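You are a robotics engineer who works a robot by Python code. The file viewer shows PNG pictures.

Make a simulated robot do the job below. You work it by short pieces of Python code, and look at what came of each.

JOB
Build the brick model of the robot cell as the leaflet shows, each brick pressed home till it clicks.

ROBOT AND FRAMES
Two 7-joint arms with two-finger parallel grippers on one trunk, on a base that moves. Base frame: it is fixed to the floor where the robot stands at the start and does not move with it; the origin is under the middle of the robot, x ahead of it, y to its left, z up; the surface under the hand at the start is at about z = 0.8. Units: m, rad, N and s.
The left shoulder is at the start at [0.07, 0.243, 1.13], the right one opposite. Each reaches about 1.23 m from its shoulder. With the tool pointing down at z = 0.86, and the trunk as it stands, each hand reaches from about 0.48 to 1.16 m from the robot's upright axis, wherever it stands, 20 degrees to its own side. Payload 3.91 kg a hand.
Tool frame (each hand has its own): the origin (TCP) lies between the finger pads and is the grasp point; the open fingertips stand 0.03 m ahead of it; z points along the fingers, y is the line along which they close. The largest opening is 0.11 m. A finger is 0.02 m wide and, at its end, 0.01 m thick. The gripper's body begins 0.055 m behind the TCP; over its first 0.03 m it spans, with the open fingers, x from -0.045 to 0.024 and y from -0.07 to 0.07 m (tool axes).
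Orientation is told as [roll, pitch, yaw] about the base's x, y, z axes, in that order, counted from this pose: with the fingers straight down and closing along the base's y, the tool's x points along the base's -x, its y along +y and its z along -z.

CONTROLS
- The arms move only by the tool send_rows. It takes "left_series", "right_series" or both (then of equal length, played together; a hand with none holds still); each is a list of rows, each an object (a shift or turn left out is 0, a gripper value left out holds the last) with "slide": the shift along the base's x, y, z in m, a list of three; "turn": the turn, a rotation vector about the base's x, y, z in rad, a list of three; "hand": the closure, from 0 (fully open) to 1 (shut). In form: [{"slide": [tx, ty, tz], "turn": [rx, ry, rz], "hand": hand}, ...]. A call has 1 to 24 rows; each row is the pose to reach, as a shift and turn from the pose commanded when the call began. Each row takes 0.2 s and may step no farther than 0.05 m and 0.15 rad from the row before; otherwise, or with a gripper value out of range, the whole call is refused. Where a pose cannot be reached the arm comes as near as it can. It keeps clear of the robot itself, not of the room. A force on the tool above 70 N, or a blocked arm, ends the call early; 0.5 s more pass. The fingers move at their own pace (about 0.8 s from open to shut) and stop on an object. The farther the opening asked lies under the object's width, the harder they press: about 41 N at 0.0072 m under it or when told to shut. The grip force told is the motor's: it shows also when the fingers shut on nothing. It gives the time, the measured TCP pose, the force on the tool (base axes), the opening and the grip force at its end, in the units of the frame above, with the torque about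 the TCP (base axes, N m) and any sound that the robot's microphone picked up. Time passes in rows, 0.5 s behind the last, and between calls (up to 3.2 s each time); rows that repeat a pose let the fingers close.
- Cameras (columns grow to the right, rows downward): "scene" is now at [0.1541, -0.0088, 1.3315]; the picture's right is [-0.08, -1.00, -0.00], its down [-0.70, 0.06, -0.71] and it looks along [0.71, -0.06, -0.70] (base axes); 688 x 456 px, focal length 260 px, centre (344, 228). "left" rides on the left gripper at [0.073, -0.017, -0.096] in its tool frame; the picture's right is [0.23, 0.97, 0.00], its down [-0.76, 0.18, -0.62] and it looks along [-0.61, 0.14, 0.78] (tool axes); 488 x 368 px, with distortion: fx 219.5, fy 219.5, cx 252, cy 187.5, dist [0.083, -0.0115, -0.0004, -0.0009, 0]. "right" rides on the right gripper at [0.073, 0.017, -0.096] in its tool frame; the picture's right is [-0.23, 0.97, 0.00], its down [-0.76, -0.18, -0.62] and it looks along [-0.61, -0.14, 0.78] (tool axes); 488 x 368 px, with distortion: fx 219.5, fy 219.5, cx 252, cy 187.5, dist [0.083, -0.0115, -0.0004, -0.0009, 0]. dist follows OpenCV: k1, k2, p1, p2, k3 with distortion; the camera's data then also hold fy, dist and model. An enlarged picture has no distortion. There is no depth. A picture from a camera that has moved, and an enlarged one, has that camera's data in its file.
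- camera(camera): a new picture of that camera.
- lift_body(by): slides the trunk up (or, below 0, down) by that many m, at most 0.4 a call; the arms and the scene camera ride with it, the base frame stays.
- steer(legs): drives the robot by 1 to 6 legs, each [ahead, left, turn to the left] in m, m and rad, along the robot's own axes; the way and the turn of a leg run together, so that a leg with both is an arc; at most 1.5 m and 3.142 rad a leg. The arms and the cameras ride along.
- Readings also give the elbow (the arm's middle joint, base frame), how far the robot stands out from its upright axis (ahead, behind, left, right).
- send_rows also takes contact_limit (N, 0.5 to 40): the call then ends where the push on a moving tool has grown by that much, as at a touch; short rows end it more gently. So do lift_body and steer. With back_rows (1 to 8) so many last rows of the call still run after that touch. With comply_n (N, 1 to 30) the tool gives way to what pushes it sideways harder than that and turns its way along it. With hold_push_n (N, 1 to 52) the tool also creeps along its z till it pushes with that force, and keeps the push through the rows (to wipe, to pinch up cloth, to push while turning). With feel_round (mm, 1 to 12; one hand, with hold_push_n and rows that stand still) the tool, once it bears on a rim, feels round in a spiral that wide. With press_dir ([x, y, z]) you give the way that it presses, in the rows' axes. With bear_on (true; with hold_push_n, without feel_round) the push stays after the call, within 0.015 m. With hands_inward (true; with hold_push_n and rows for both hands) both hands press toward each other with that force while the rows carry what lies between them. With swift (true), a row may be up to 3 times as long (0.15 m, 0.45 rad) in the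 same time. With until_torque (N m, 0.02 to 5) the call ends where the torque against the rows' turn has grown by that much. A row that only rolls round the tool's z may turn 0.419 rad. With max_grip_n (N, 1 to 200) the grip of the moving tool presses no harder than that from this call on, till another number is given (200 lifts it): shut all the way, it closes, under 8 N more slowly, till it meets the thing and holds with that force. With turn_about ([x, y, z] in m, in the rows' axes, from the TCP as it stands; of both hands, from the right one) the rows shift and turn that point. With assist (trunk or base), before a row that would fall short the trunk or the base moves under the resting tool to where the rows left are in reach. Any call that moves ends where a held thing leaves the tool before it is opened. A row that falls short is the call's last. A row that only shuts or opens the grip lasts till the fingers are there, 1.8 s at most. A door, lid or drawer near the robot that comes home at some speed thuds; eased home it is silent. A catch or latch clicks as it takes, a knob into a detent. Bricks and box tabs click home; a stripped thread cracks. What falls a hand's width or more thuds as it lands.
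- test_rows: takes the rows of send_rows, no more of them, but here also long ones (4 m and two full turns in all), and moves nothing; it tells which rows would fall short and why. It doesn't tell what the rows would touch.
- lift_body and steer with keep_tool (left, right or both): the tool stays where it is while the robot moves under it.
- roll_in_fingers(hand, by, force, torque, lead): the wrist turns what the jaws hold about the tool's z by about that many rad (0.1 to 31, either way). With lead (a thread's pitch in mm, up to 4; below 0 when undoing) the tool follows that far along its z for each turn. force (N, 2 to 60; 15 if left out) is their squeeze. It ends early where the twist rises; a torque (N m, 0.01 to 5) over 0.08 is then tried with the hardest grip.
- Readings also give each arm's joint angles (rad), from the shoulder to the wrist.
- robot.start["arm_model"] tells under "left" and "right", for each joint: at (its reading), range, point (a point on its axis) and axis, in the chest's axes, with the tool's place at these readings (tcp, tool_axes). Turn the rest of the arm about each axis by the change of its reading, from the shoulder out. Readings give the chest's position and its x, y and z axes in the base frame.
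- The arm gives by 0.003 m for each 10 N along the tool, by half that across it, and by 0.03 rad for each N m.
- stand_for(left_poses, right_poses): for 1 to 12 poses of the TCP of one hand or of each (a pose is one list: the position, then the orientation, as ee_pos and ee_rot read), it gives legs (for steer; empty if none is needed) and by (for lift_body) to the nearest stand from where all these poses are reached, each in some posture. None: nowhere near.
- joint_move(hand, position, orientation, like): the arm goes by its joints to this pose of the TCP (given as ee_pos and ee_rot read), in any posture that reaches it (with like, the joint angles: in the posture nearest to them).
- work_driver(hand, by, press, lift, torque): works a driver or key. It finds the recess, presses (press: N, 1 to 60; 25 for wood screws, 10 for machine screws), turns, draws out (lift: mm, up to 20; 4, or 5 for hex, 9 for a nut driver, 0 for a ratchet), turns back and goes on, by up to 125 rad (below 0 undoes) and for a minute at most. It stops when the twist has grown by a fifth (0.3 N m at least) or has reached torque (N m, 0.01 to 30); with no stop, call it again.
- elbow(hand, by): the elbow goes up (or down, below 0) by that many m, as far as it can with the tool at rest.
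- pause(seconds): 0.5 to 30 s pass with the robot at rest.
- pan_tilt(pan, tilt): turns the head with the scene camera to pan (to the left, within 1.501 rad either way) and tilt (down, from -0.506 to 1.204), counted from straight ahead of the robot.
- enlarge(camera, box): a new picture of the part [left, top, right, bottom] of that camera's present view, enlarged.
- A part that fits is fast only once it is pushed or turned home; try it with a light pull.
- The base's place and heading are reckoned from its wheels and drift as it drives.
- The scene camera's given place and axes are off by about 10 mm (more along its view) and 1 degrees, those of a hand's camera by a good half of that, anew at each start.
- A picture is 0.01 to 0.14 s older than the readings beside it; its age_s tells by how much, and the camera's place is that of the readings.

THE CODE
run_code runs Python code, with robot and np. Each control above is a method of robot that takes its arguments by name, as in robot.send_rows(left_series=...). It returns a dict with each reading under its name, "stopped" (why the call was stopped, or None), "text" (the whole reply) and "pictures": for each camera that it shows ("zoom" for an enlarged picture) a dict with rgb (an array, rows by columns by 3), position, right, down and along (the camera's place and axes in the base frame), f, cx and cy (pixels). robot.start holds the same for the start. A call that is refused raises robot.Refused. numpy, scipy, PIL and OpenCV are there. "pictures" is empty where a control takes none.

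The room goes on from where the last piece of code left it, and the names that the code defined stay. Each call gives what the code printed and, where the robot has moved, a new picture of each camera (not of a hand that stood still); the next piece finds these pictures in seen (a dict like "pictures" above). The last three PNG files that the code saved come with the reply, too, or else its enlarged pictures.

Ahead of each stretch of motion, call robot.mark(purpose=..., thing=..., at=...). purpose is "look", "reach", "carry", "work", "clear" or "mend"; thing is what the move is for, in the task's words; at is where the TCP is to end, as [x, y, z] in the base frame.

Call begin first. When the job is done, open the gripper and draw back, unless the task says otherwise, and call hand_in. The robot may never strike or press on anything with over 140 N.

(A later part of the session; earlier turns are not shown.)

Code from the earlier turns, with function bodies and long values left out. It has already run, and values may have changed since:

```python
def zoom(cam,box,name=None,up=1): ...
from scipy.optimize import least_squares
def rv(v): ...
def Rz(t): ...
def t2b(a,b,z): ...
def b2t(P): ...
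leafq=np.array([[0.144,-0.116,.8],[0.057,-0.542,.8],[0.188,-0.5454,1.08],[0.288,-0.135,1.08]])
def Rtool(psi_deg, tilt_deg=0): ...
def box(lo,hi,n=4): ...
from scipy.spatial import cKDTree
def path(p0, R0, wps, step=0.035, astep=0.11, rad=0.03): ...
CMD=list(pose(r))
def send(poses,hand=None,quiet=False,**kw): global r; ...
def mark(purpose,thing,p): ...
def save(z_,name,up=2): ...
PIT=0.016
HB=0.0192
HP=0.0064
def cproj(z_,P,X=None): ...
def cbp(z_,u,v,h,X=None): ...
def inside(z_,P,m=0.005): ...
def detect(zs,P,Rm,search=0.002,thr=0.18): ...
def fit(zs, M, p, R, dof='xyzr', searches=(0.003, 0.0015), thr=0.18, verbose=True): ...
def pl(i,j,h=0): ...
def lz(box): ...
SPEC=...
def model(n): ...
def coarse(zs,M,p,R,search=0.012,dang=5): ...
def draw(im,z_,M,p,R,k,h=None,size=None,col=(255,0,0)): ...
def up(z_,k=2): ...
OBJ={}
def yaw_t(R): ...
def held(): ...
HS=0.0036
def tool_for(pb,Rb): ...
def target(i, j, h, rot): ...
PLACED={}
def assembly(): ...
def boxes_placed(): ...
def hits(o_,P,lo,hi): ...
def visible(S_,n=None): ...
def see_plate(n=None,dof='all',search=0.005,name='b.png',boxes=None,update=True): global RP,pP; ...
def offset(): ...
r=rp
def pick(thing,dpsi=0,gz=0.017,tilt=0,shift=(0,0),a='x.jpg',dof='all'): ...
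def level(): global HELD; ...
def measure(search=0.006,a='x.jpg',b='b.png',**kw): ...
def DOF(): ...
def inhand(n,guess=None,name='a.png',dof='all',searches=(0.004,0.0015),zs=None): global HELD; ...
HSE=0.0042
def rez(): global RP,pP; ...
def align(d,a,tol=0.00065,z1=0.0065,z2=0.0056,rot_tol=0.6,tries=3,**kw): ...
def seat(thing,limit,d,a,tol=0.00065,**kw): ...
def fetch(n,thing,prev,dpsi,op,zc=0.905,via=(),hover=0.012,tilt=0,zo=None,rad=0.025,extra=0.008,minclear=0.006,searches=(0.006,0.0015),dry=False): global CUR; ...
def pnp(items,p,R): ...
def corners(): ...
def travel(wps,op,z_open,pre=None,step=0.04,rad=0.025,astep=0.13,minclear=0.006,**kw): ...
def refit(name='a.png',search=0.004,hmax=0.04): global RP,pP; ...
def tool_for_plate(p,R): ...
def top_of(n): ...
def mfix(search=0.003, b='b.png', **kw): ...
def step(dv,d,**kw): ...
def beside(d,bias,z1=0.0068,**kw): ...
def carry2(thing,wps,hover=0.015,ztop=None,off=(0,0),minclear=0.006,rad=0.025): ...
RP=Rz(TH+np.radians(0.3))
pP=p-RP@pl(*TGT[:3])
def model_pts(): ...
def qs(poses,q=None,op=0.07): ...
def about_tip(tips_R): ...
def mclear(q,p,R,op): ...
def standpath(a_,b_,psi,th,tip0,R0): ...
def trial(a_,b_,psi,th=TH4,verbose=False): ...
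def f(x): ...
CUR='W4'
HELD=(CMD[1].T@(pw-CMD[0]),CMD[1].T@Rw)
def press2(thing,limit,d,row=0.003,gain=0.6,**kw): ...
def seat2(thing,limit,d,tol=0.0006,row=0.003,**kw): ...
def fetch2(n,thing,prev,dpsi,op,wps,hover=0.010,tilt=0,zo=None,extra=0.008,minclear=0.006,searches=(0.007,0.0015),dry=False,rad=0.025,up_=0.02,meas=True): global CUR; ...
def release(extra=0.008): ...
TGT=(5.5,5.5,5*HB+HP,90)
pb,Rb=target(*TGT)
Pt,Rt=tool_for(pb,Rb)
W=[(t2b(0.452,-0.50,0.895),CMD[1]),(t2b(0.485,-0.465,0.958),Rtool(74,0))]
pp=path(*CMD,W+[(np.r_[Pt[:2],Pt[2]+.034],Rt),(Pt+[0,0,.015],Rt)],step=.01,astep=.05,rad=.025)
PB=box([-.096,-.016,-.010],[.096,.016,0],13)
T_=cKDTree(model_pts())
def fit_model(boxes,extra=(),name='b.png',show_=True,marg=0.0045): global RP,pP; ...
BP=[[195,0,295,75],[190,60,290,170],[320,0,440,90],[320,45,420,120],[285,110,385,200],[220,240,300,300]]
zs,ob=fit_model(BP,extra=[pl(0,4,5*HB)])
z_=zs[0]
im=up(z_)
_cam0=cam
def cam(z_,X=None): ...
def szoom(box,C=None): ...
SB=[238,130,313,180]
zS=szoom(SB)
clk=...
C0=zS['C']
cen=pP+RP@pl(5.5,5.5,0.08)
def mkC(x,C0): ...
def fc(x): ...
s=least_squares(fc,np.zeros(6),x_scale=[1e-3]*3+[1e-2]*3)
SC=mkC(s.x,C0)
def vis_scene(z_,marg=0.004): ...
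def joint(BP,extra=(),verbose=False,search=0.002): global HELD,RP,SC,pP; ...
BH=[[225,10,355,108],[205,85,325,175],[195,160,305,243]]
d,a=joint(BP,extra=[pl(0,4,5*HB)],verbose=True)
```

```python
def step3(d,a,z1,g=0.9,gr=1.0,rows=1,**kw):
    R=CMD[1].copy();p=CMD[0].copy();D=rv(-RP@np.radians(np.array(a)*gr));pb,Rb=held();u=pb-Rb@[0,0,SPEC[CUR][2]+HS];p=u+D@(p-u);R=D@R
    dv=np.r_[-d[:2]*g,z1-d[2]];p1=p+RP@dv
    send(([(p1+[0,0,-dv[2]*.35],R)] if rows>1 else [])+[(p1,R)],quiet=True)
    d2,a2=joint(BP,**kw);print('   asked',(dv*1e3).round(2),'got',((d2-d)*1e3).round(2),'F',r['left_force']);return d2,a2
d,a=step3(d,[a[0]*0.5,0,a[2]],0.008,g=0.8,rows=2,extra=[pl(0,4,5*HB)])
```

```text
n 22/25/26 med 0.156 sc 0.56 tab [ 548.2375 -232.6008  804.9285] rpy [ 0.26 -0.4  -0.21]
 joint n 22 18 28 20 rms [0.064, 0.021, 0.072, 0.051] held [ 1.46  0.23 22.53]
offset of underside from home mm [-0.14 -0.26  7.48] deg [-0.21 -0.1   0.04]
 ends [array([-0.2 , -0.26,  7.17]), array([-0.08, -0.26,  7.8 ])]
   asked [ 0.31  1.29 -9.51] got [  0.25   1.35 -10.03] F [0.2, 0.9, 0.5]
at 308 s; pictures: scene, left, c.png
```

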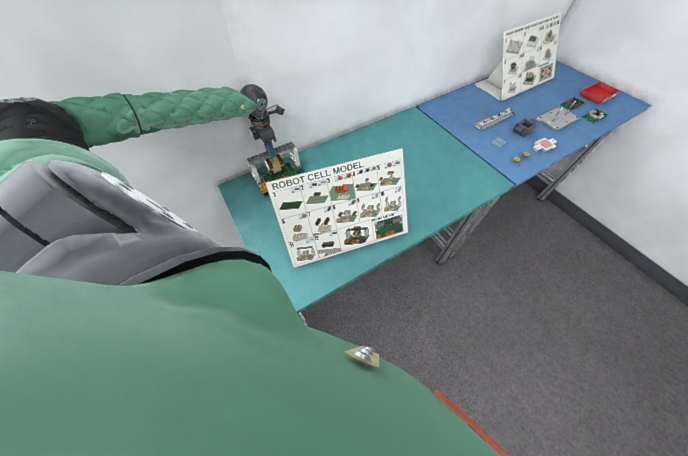

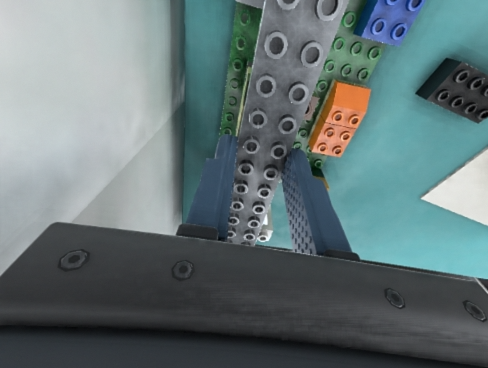

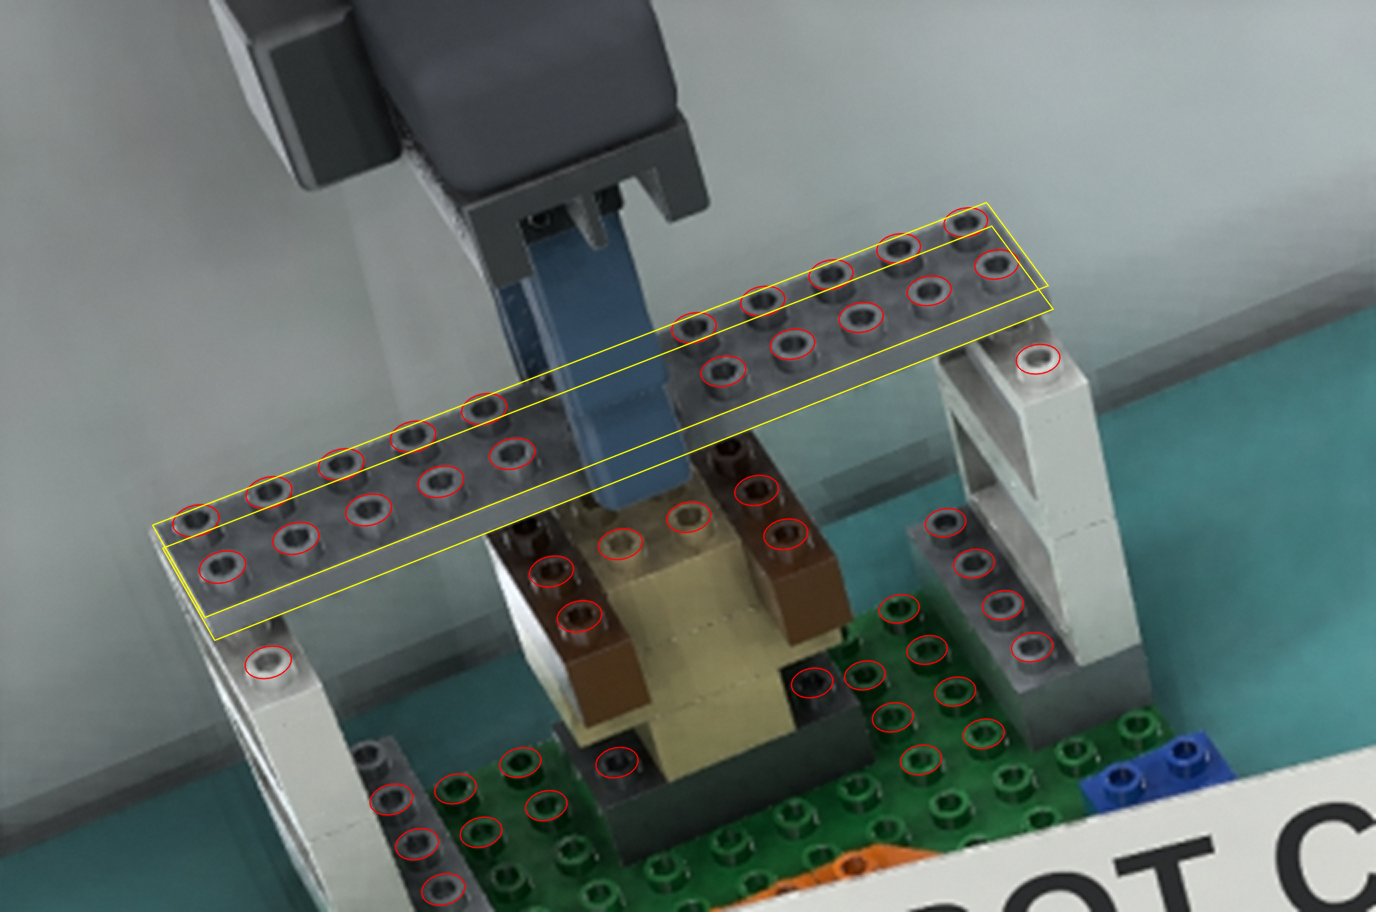

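```python
def press3(thing,limit,d,row=0.0028,gain=0.5):
    global pP
    p0=CMD[0].copy();R=CMD[1].copy();xy=(p0-RP@np.r_[d[:2]*gain,0])[:2];oz=r['left_ee_pos'][2]-p0[2]
    mark('work',thing,np.r_[xy,p0[2]-d[2]])
    D=max(0,d[2])+limit*0.0005+0.006;n=min(24,int(np.ceil(D/row)))
    send([(np.r_[xy,p0[2]-D*k/n],R) for k in range(1,n+1)],contact_limit=limit)
    if r['stopped']: CMD[0]=np.r_[xy,r['left_ee_pos'][2]-oz]
    else: print('NO STOP, still loaded');return d,None
    inhand(CUR,searches=(0.003,0.0012),name='a.png',dof='all');see_plate(CUR,search=0.004,boxes=BP)
    return joint(BP)
d,a=press3('grey 2x12 plate',22,d)
```

```text
t 310.3 stop stopped in row 8 (left hand): the force on the tool changed by as much as was asked; the commanded pose now lies on the row's line, as far along as the tool got tab [ 0.5787 -0.2358  0.9329] rpy [ 0.4   0.11 89.64] err mm [ 0.5 -3.6 19.9] [-0.36  0.3  -0.35] 
  F [0.7, -0.7, 2.9] T [0.04, 0.02, 0.01] op 0.0306 gf 41.0 sw 4.0 chest z 1.4346 clear [0.184 0.236 0.011]
  > left joints allow a turn about the tool's z of: [2.618, -3.316]
  > heard: click
  > stops so far: 2, the hardest at 123 N
  > stopped in row 8 (left hand): the force on the tool changed by as much as was asked; the commanded pose now lies on the row's line, as far along as the tool got
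  edges [('top1+1', 0.01), ('top1+1', 0.09)]
  studs 18 [ 1.4   0.31 22.65] in tool mm [ 1.41  0.32 22.63] rpy [ 0.03 -0.17 89.88]
  n 21/24/24 med 0.179 sc 0.55 tab [ 547.9859 -232.7231  804.2009] rpy [ 0.4  -0.17 -0.16]
  n 20/23/24 med 0.159 sc 0.57 tab [ 547.9798 -232.7312  804.1855] rpy [ 0.41 -0.13 -0.16]
 joint n 20 18 27 20 rms [0.066, 0.025, 0.065, 0.053] held [ 1.48  0.22 22.47]
offset of underside from home mm [-0.14 -0.1   0.18] deg [-0.15 -0.11 -0.02]
 ends [array([-0.11, -0.1 , -0.05]), array([-0.17, -0.1 ,  0.41])]
at 310 s; pictures: scene, left, a.png, b.png, c.png
```

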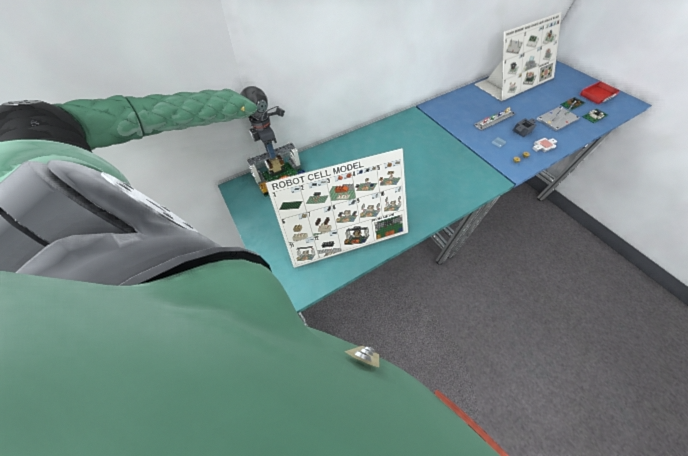

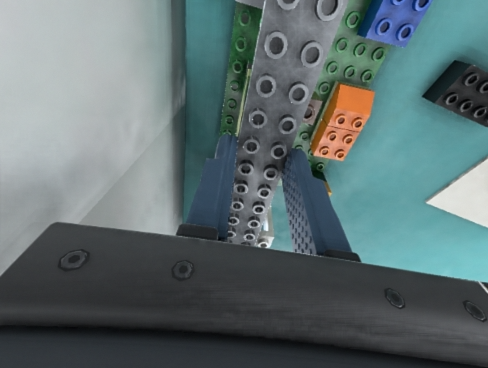

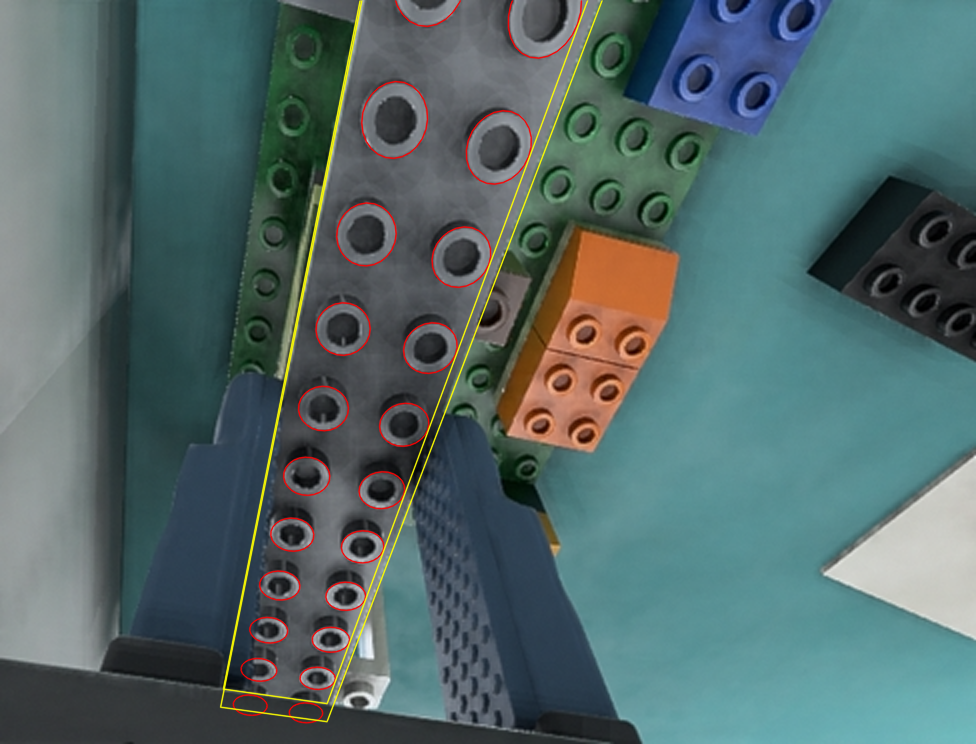

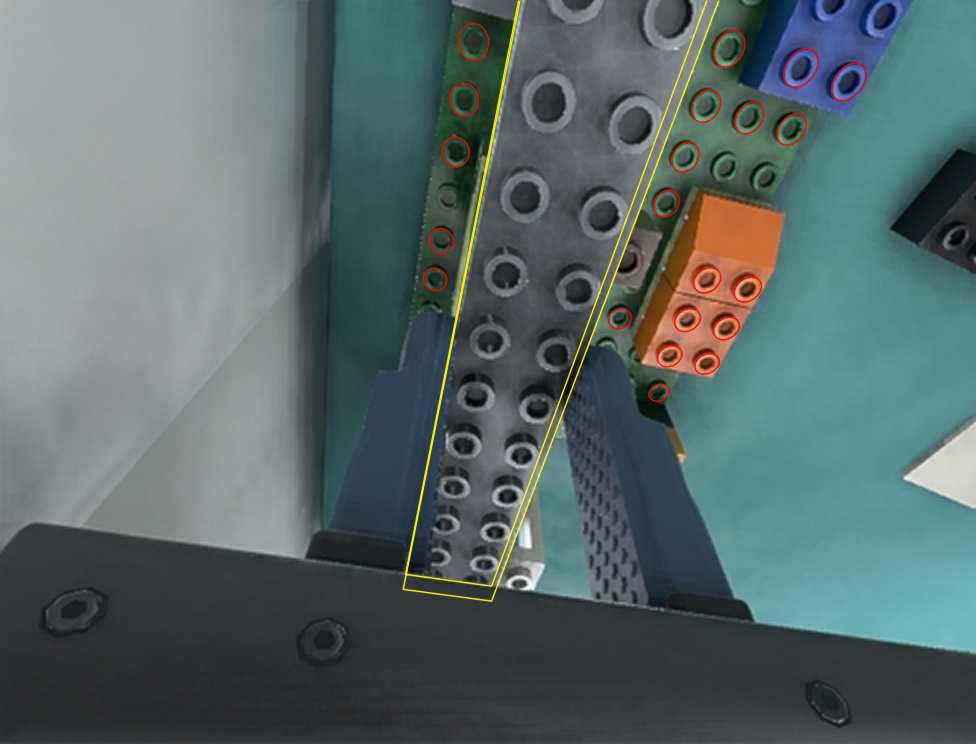

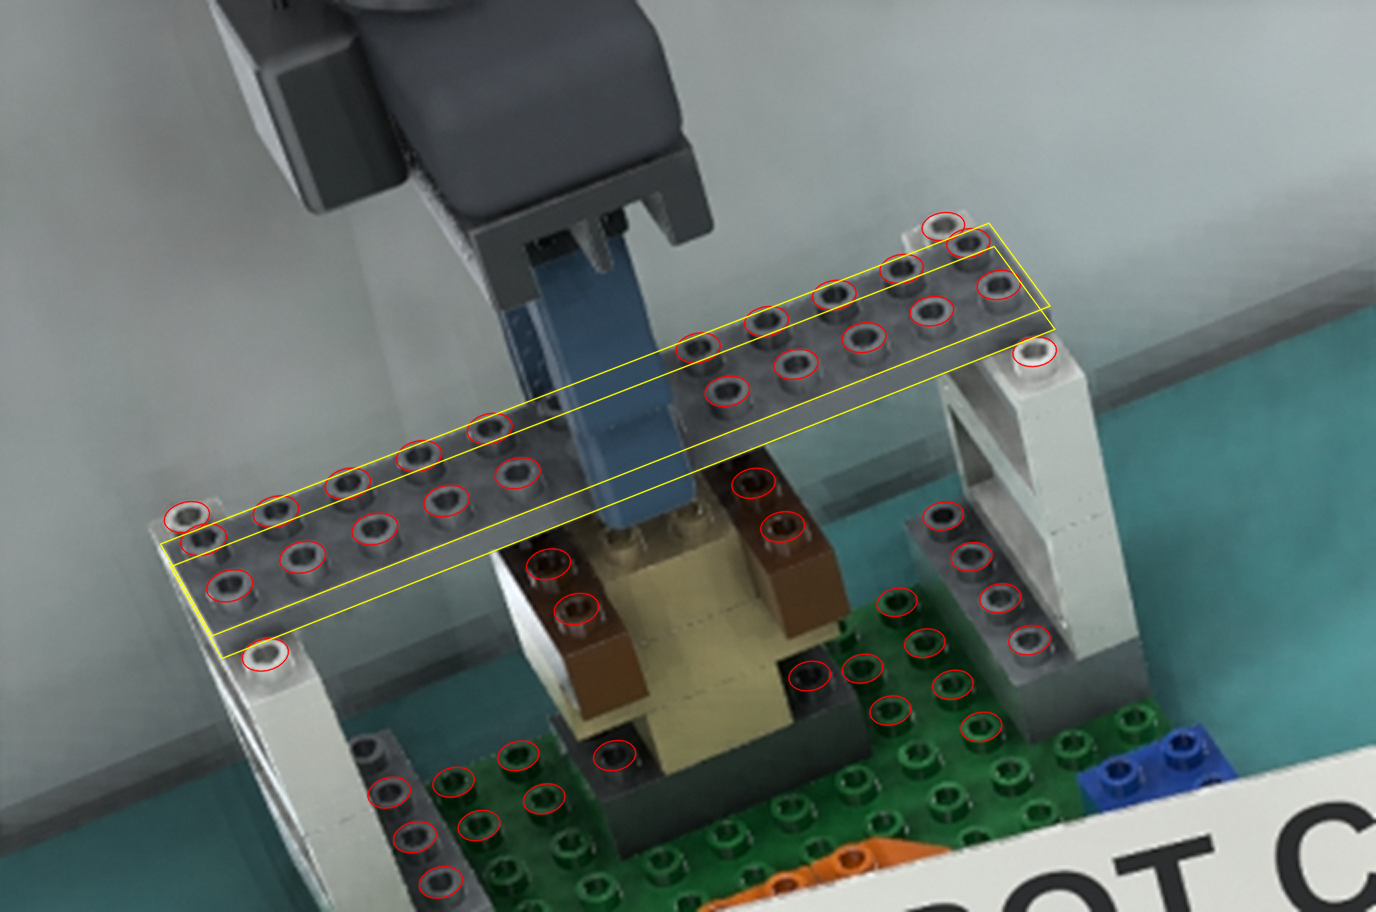

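```python
PLACED['P12']=TGT
zS=szoom(SB,SC)
for nm,i in(('left',0),('right',11)):
    out=[]
    for m in [pl(i,4,5*HB),pl(i,7,5*HB),pl(i,5,5*HB+HP),pl(i,6,5*HB+HP),pl(abs(i-1),5,5*HB+HP),pl(abs(i-1),6,5*HB+HP)]:
        dd=detect([zS],pP+RP@m,RP,0.0015,0.3)
        if dd: out.append(((cproj(zS,pP+RP@m)[0]-dd[1])/zS['f']*np.linalg.norm(pP+RP@m-SC[0])*1e3).round(2))
    print(nm,out)
zoom('scene',[284,137,308,157],'a.png',1.3);zoom('scene',[241,153,265,173],'b.png',1.3)
rez();print(b2t(pP),yaw_t(RP),b2t(OBJ['K1'][0]),yaw_t(OBJ['K1'][1]))
```

```text
left [array([ 0.04, -0.01]), array([-0.11,  0.11]), array([ 0.03, -0.12]), array([-0.04,  0.14]), array([-0.16,  0.02]), array([-0.09, -0.11])]
right [array([0.13, 0.01]), array([-0.14,  0.24]), array([-0.12,  0.19]), array([0.13, 0.4 ]), array([-0.04,  0.08]), array([0.12, 0.4 ])]
[ 0.548  -0.2327  0.807 ] -0.16448079401220478 [ 0.3954 -0.276   0.8202] -10.392698214077885
at 310 s; pictures: a.png, b.png
```

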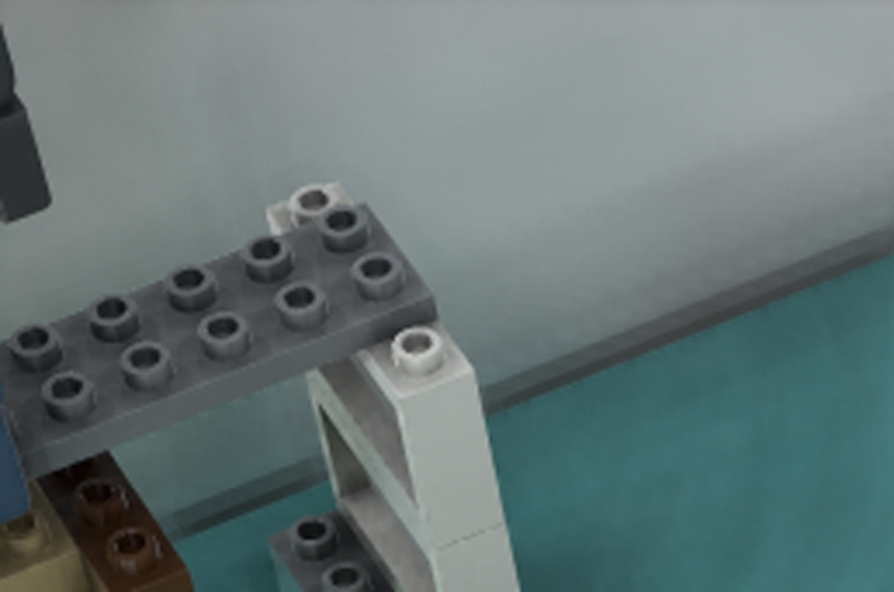

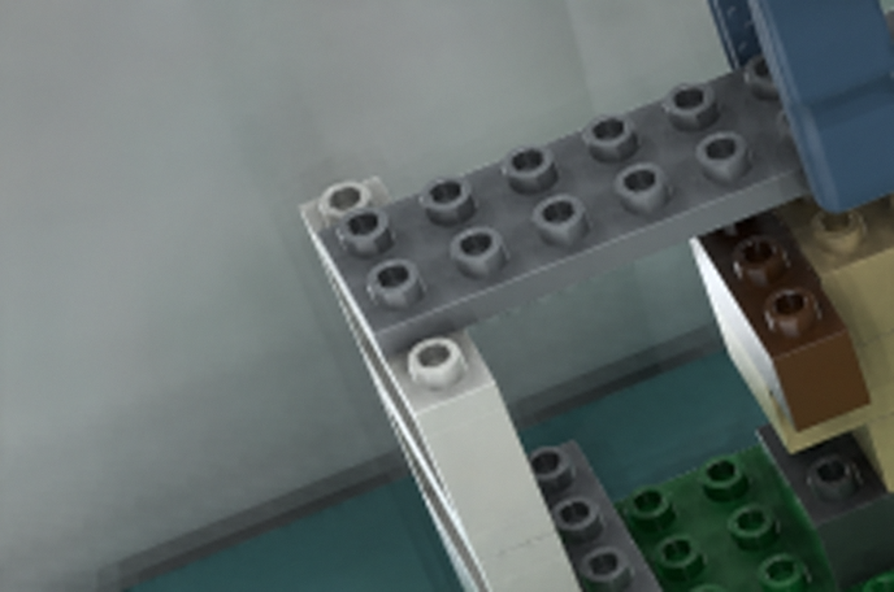

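```python
fetch2('K1','black 2x4 brick','grey 2x12 plate',90,0.076,[(t2b(0.48,-0.255,0.96),None)],hover=0.012,up_=0.04,dry=True)
```

```text
[ 0.579 -0.232  0.955] [ 0.22  1.36 -0.55  1.59 -1.79  1.25 -0.29] elb [0.41 0.22 1.31] leaf 0.193 wall 0.012 model,table 0.133 0.026 0.127
[ 0.547 -0.24   0.967] [ 0.21  1.39 -0.55  1.67 -1.8   1.25 -0.28] elb [0.41 0.22 1.32] leaf 0.178 wall 0.042 model,table 0.146 0.027 0.139
[ 0.51  -0.248  0.963] [ 0.2   1.38 -0.56  1.75 -1.83  1.25 -0.27] elb [0.41 0.22 1.32] leaf 0.152 wall 0.076 model,table 0.149 0.026 0.136
[ 0.474 -0.257  0.954] [ 0.2   1.37 -0.58  1.81 -1.87  1.26 -0.24] elb [0.41 0.22 1.31] leaf 0.124 wall 0.11 model,table 0.155 0.043 0.127
[ 0.442 -0.264  0.935] [ 0.19  1.33 -0.6   1.84 -1.92  1.26 -0.19] elb [0.4  0.21 1.29] leaf 0.093 wall 0.142 model,table 0.154 0.057 0.108
[ 0.411 -0.272  0.914] [ 0.19  1.29 -0.62  1.87 -1.98  1.27 -0.13] elb [0.4  0.21 1.27] leaf 0.061 wall 0.16 model,table 0.156 0.055 0.087
[ 0.395 -0.276  0.881] [ 0.18  1.24 -0.64  1.85 -2.03  1.25 -0.12] elb [0.39 0.2  1.25] leaf 0.036 wall 0.167 model,table 0.144 0.042 0.054
[ 0.395 -0.276  0.864] [ 0.18  1.22 -0.65  1.83 -2.05  1.24 -0.12] elb [0.39 0.2  1.24] leaf 0.03 wall 0.17 model,table 0.134 0.037 0.037
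[ 0.395 -0.276  0.853] [ 0.17  1.21 -0.66  1.81 -2.06  1.23 -0.13] elb [0.39 0.2  1.23] leaf 0.027 wall 0.173 model,table 0.129 0.037 0.026
[ 0.395 -0.276  0.835] [ 0.17  1.19 -0.67  1.78 -2.08  1.22 -0.14] elb [0.38 0.2  1.22] leaf 0.024 wall 0.177 model,table 0.115 0.037 0.007
[ 0.395 -0.276  0.826] [ 0.17  1.18 -0.67  1.77 -2.08  1.21 -0.14] elb [0.38 0.19 1.21] leaf 0.024 wall 0.179 model,table 0.108 0.037 -0.001
(array([ 0.1704,  1.1754, -0.6708,  1.7713, -2.084 ,  1.2101, -0.1436]), {'arm': np.float64(0.024), 'grip': np.float64(0.097), 'wall': np.float64(0.012), 'jl': np.float64(0.65), 'sw': np.float64(0.0), 'err': np.float64(0.0)})
at 310 s; pictures: none, as the robot has not moved
```

```python
fetch2('K1','black 2x4 brick','grey 2x12 plate',90,0.076,[(t2b(0.48,-0.255,0.96),None)],hover=0.012,up_=0.04,zo=0.94)
```

```text
sim 8 {'arm': 0.03, 'grip': 0.097, 'wall': 0.013, 'jl': 0.65, 'sw': 1.0, 'err': 0.0}
t 313.7 stop None tab [ 0.3946 -0.2779  0.8645] rpy [ 0.46  0.4  79.21] err mm [-0.  -2.   0.2] [-0.48  0.38 -0.4 ] 
  F [0.4, 0.2, 0.6] T [0.02, -0.02, 0.01] op 0.0758 gf 0.0 sw 1.0 chest z 1.434 clear [0.031 0.109 0.171]
  > left joints allow a turn about the tool's z of: [2.793, -3.84]
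  > stops so far: 2, the hardest at 123 N
  n 8/8/8 med 0.085 sc 0.54 tab [ 394.6457 -275.8896  819.8121] rpy [ 0.    0.   -9.78]
  edges [('top0-1', -0.09), ('top0-1', -0.34), ('top0+1', -0.03), ('top0+1', -0.18), ('bot1-1', 0.01), ('bot1-1', 0.1), ('top1+1', 0.1), ('top1+1', -0.05)]
  -> K1 [ 394.7199 -275.6935  819.5081] -9.81
at 314 s; pictures: scene, left, a.png
```

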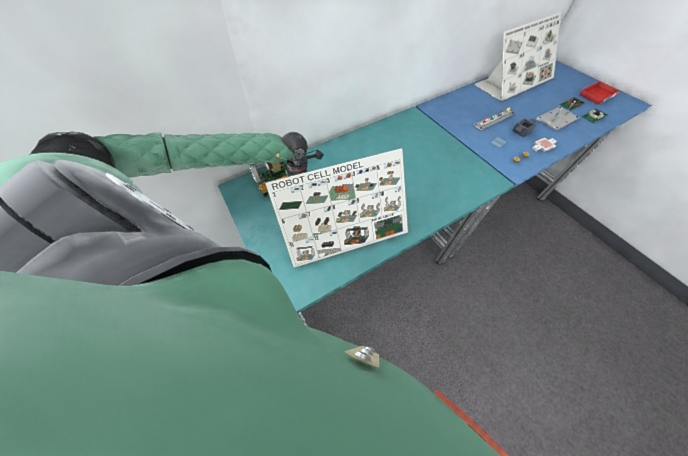

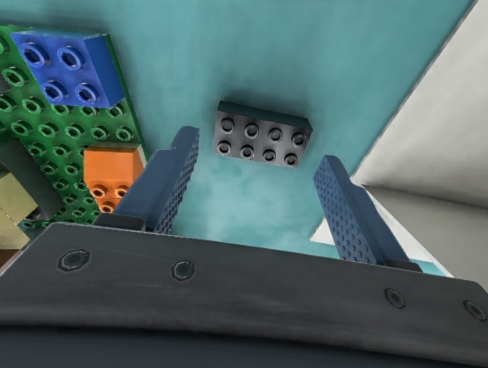

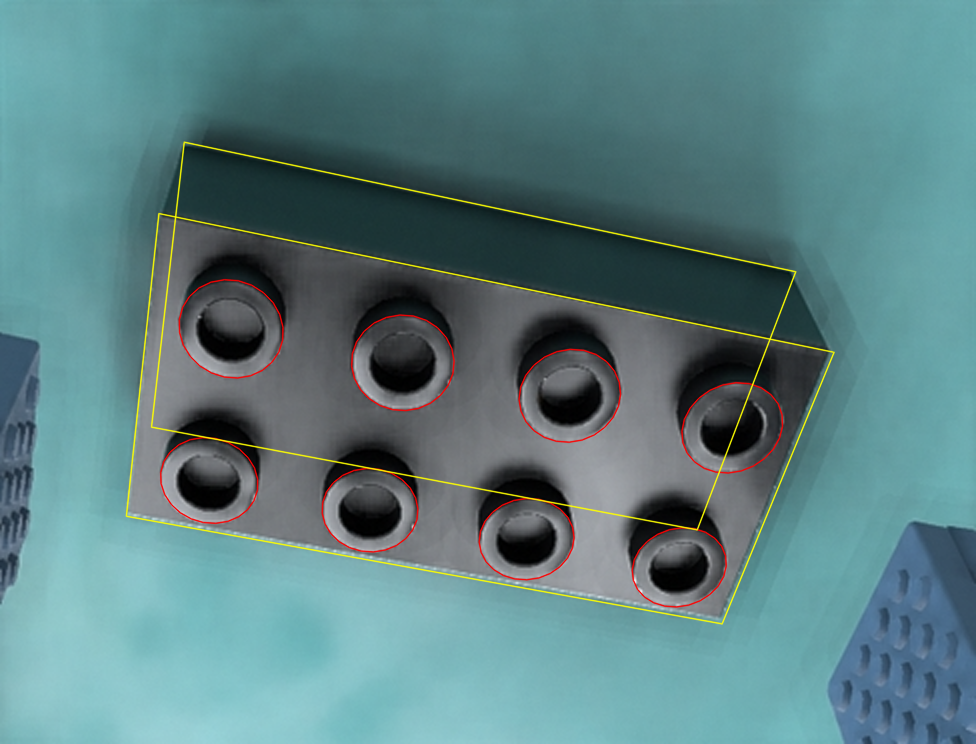

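```python
pick('black 2x4 brick',90,gz=0.017,a='x.jpg')
assert 0.060<r['left_opening']<0.065 and HELD[0][2]>0.0152
level()
TGT=(5.5,5.5,6*HB+HP,-90)
carry2('black 2x4 brick',[(t2b(0.405,-0.273,0.885),Rtool(78,0)),(t2b(0.47,-0.258,0.965),Rtool(40,0)),(t2b(0.53,-0.243,0.98),Rtool(8,0))],hover=0.015)
BK=[[90,70,240,183],[280,100,440,220],[160,0,340,135],[280,0,440,120]]
d,a=measure(a='a.png',b='b.png',boxes=BK)
```

```text
t 315.6 stop None tab [ 0.394  -0.2783  0.8374] rpy [ 0.46  0.34 80.07] err mm [ 0.  -2.7  0.9] [-0.43  0.38 -0.12] 
  F [-0.1, 0.4, 0.1] T [0.01, -0.01, -0.03] op 0.0623 gf 40.9 sw 0.0 chest z 1.434 clear [0.025 0.121 0.177]
  > left_mean force: [0.07, -0.05, -0.11]
  > left joints allow a turn about the tool's z of: [2.967, -3.84]
  > stops so far: 2, the hardest at 123 N
  edges [('bot1-1', 0.05), ('bot1-1', -0.0), ('top1+1', -0.11), ('top1+1', -0.06)]
  studs 7 [-0.15  0.27 16.76] in tool mm [-0.25  0.34 16.96] rpy [  0.1   0.1 -10. ]
sim 13 {'arm': 0.032, 'grip': 0.109, 'wall': 0.015, 'jl': 0.67, 'sw': 7.0, 'err': 0.0}
t 318.7 stop None tab [ 0.5771 -0.2371  0.9608] rpy [ 0.11  0.23 -0.26] err mm [-1.1 -4.6  0.2] [ 0.03  0.25 -0.29] 
  F [0.2, 0.3, 0.0] T [-0.04, 0.0, -0.02] op 0.0623 gf 40.9 sw 7.0 chest z 1.4341 clear [0.197 0.204 0.019]
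  > left joints allow a turn about the tool's z of: [1.047, -4.887]
  > stops so far: 2, the hardest at 123 N
  edges [('bot1-1', 0.02), ('bot1-1', 0.03), ('top1+1', -0.08), ('top1+1', -0.03)]
  studs 8 [ 0.05  0.26 16.54] in tool mm [-0.11  0.3  16.81] rpy [  0.55  -0.24 -90.36]
  n 51/56/56 med 0.123 sc 0.70 tab [ 548.9453 -233.382   808.0762] rpy [ 0.12 -0.27 -0.3 ]
offset of underside from home mm [-0.39  0.8  13.93] deg [-0.36 -0.29 -0.06]
at 319 s; pictures: scene, left, a.png, b.png
```

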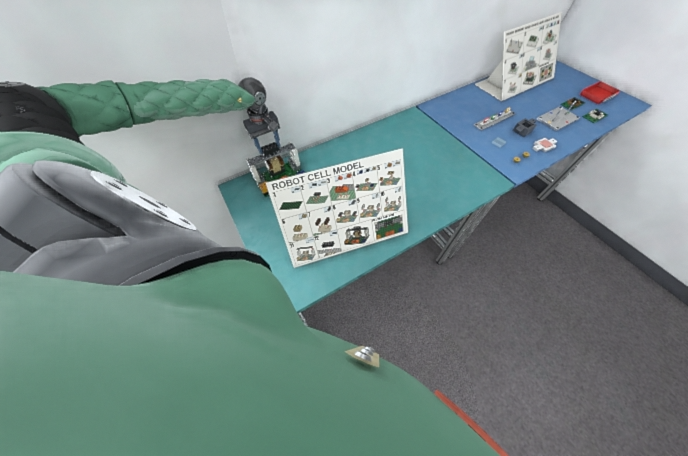

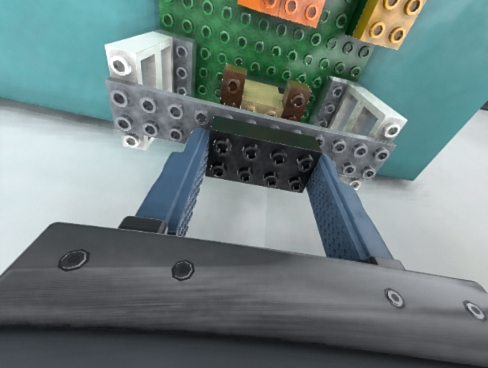

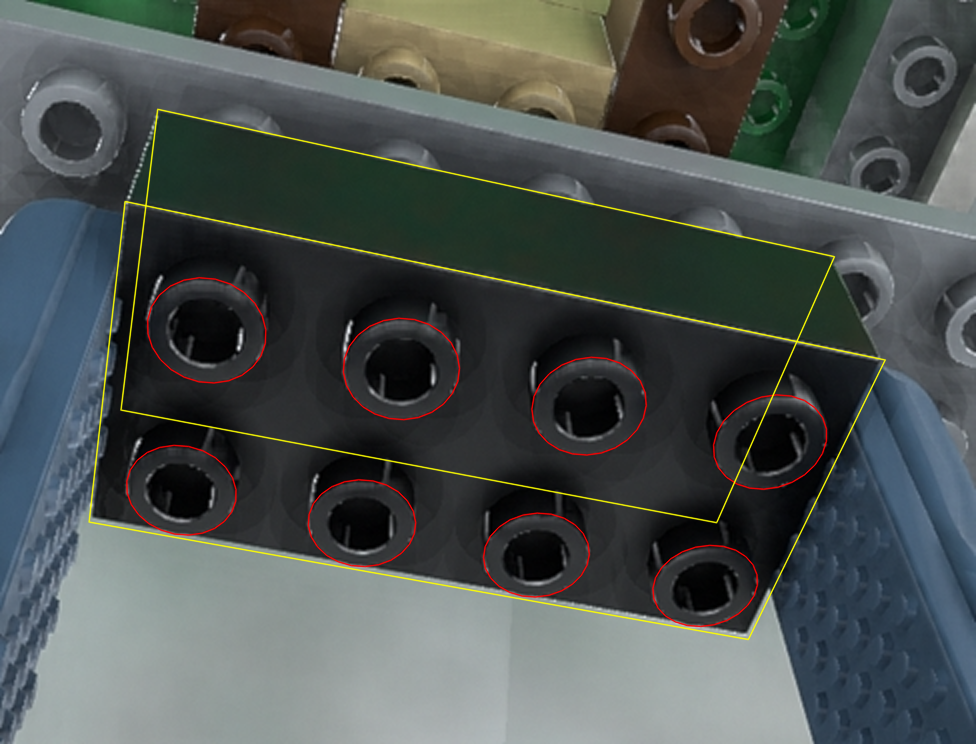

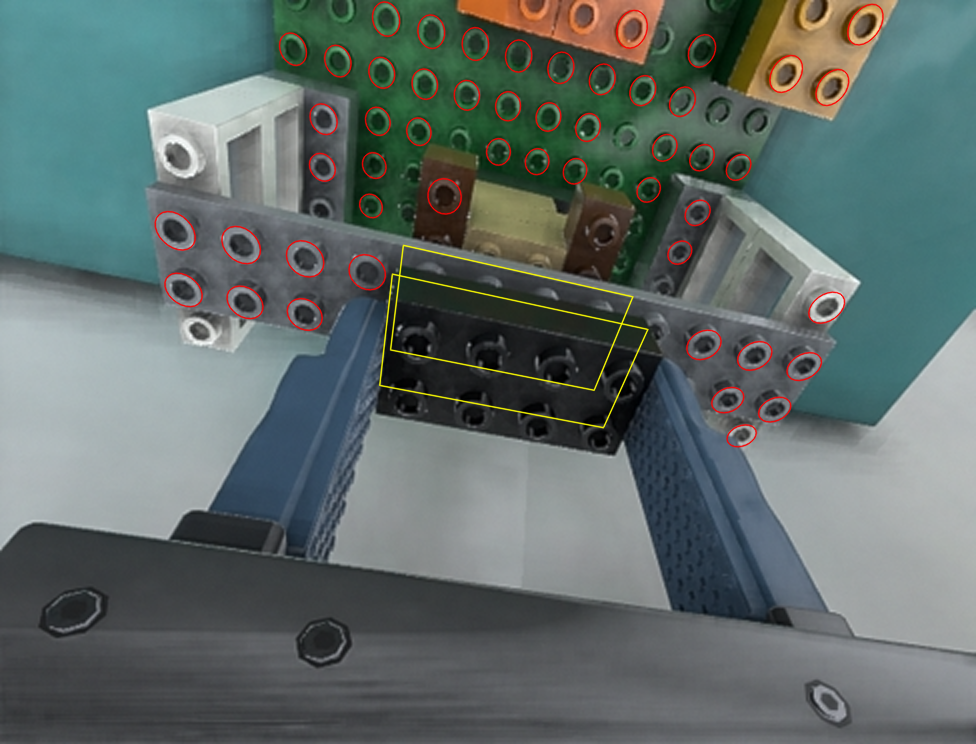

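```python
d,a=seat2('black 2x4 brick',34,d,boxes=BK,tol=0.00055,row=0.003)
```

```text
studs moved in hand [ 0.01  0.   -0.  ] -0.04
  n 50/55/55 med 0.129 sc 0.70 tab [ 548.5718 -233.063   807.8674] rpy [ 0.15 -0.2  -0.38]
offset of underside from home mm [ 0.22 -0.13  6.84] deg [-0.39 -0.35  0.02]
   asked [ 0.35 -0.72 -7.33] got [ 0.61 -0.94 -7.08]
t 321.9 stop stopped in row 10 (left hand): the force on the tool changed by as much as was asked; the commanded pose now lies on the row's line, as far along as the tool got tab [ 0.5808 -0.2396  0.9464] rpy [ 0.34  0.06 -0.14] err mm [ 2.9 -5.1 22. ] [ 0.3   0.18 -0.18] 
  F [2.3, -2.4, 5.8] T [0.02, -0.02, 0.0] op 0.0623 gf 40.3 sw 6.0 chest z 1.4338 clear [0.191 0.208 0.016]
  > left joints allow a turn about the tool's z of: [1.047, -4.887]
  > heard: click
  > stops so far: 2, the hardest at 123 N
  > stopped in row 10 (left hand): the force on the tool changed by as much as was asked; the commanded pose now lies on the row's line, as far along as the tool got
  studs moved in hand [ 0.19  0.03 -0.  ] -0.03
  n 45/57/57 med 0.150 sc 0.70 tab [ 548.1249 -233.4241  807.5151] rpy [-0.06  0.03 -0.31]
offset of underside from home mm [ 0.11 -0.11 -0.  ] deg [-0.18 -0.58 -0.05]
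HOME K1
at 322 s; pictures: scene, left, a.png, b.png
```

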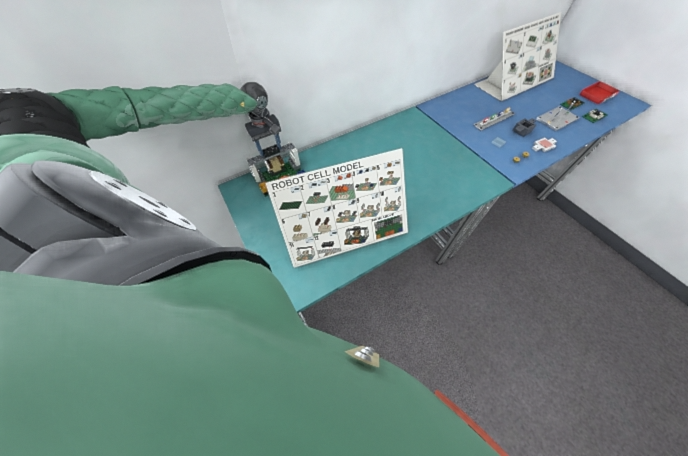

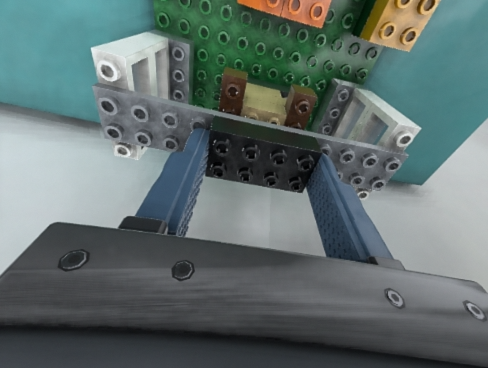

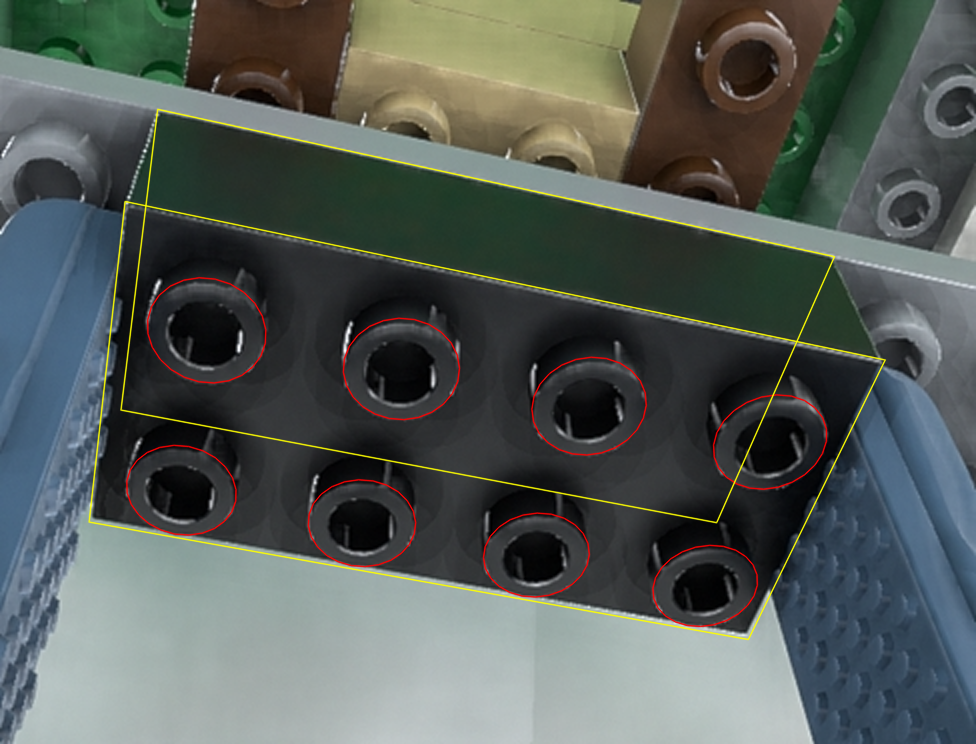

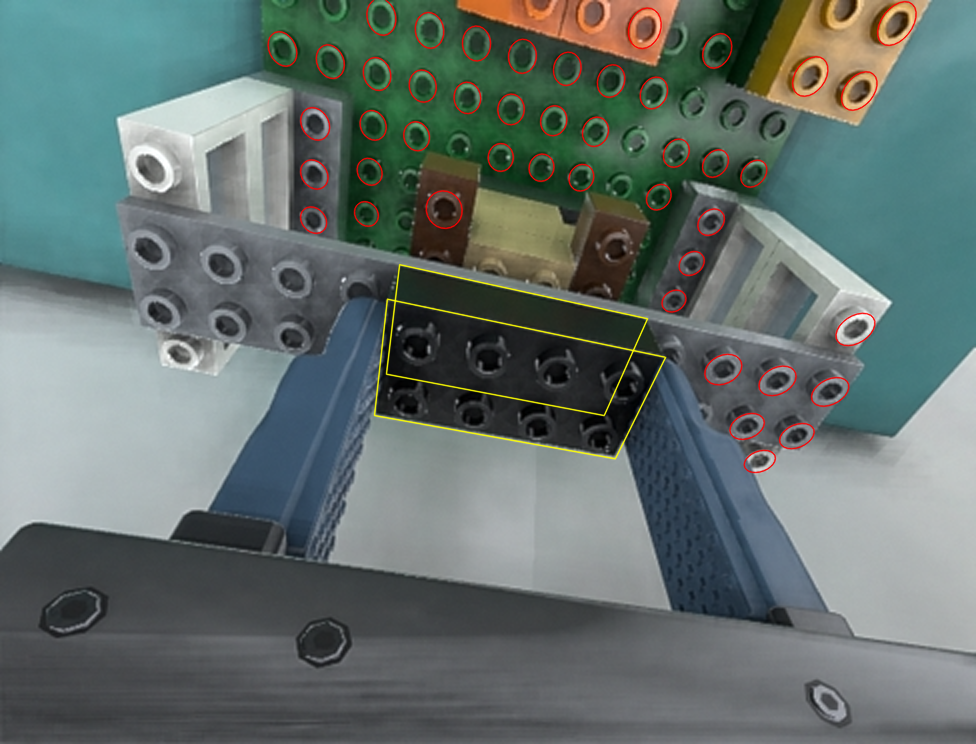

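```python
BK2=[[80,70,200,160],[80,110,200,200],[290,110,430,215],[150,0,300,112],[260,0,410,112]]
zs=[lz(b) for b in BK2]
S_=visible(assembly(),'K1');low=S_[S_[:,2]<0.045]
p1,R1,ob=fit(zs,low,pP,RP,'all',(0.002,0.0012),thr=0.3)
for m in S_[S_[:,2]>0.05]:
    dd=detect(zs,p1+R1@m,R1,0.003,0.3)
    if dd:
        q_=cbp(dd[0],*dd[1],(p1+R1@m)[2]);print(round(5.5-m[1]/PIT,1),round(m[0]/PIT+3.5,1),round(m[2]*1e3,1),(R1.T@(q_-p1-R1@m)*1e3).round(2),round(dd[2],2))
z_=lz([70,30,210,180]);im=up(z_)
for n in('G2','W4','W3'):
    draw(im,z_,model(n) if n!='W4' else [],p1+R1@pl(*PLACED[n][:3]),R1,2,SPEC[n][2],SPEC[n][:2])
draw(im,z_,model('P12'),p1+R1@pl(*PLACED['P12'][:3]),R1@Rz(np.pi/2),2,HP,(12,2));save(im,'a.png',1);save(z_,'b.png',2)
zoom('scene',[238,130,313,180],'c.png',1.5)
```

```text
n 33/36/58 med 0.110 sc 0.68 tab [ 548.0888 -233.4129  807.1877] rpy [-0.19  0.12 -0.32]
4.0 4.0 76.8 [-0.36 -0.22 -0.  ] 0.69
7.0 4.0 76.8 [-0.34 -0.25 -0.  ] 0.69
0.0 4.0 96.0 [-0.19 -0.24 -0.  ] 0.82
0.0 7.0 96.0 [-0.09 -0.27 -0.  ] 0.68
11.0 7.0 96.0 [-0.06 -0.66 -0.  ] 0.77
11.0 6.0 102.4 [-0.14 -0.55 -0.  ] 0.78
11.0 5.0 102.4 [-0.17 -0.49 -0.  ] 0.81
10.0 6.0 102.4 [-0.15 -0.51 -0.  ] 0.79
10.0 5.0 102.4 [-0.19 -0.48 -0.  ] 0.81
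9.0 6.0 102.4 [-0.18 -0.5  -0.  ] 0.78
9.0 5.0 102.4 [-0.21 -0.48 -0.  ] 0.8
2.0 5.0 102.4 [-0.18 -0.27 -0.  ] 0.81
1.0 6.0 102.4 [-0.12 -0.27 -0.  ] 0.75
1.0 5.0 102.4 [-0.15 -0.27 -0.  ] 0.79
0.0 6.0 102.4 [-0.12 -0.22 -0.  ] 0.68
0.0 5.0 102.4 [-0.17 -0.26 -0.  ] 0.78
4.0 5.0 121.6 [-0.22 -0.28 -0.  ] 0.72
at 322 s; pictures: a.png, b.png, c.png
```

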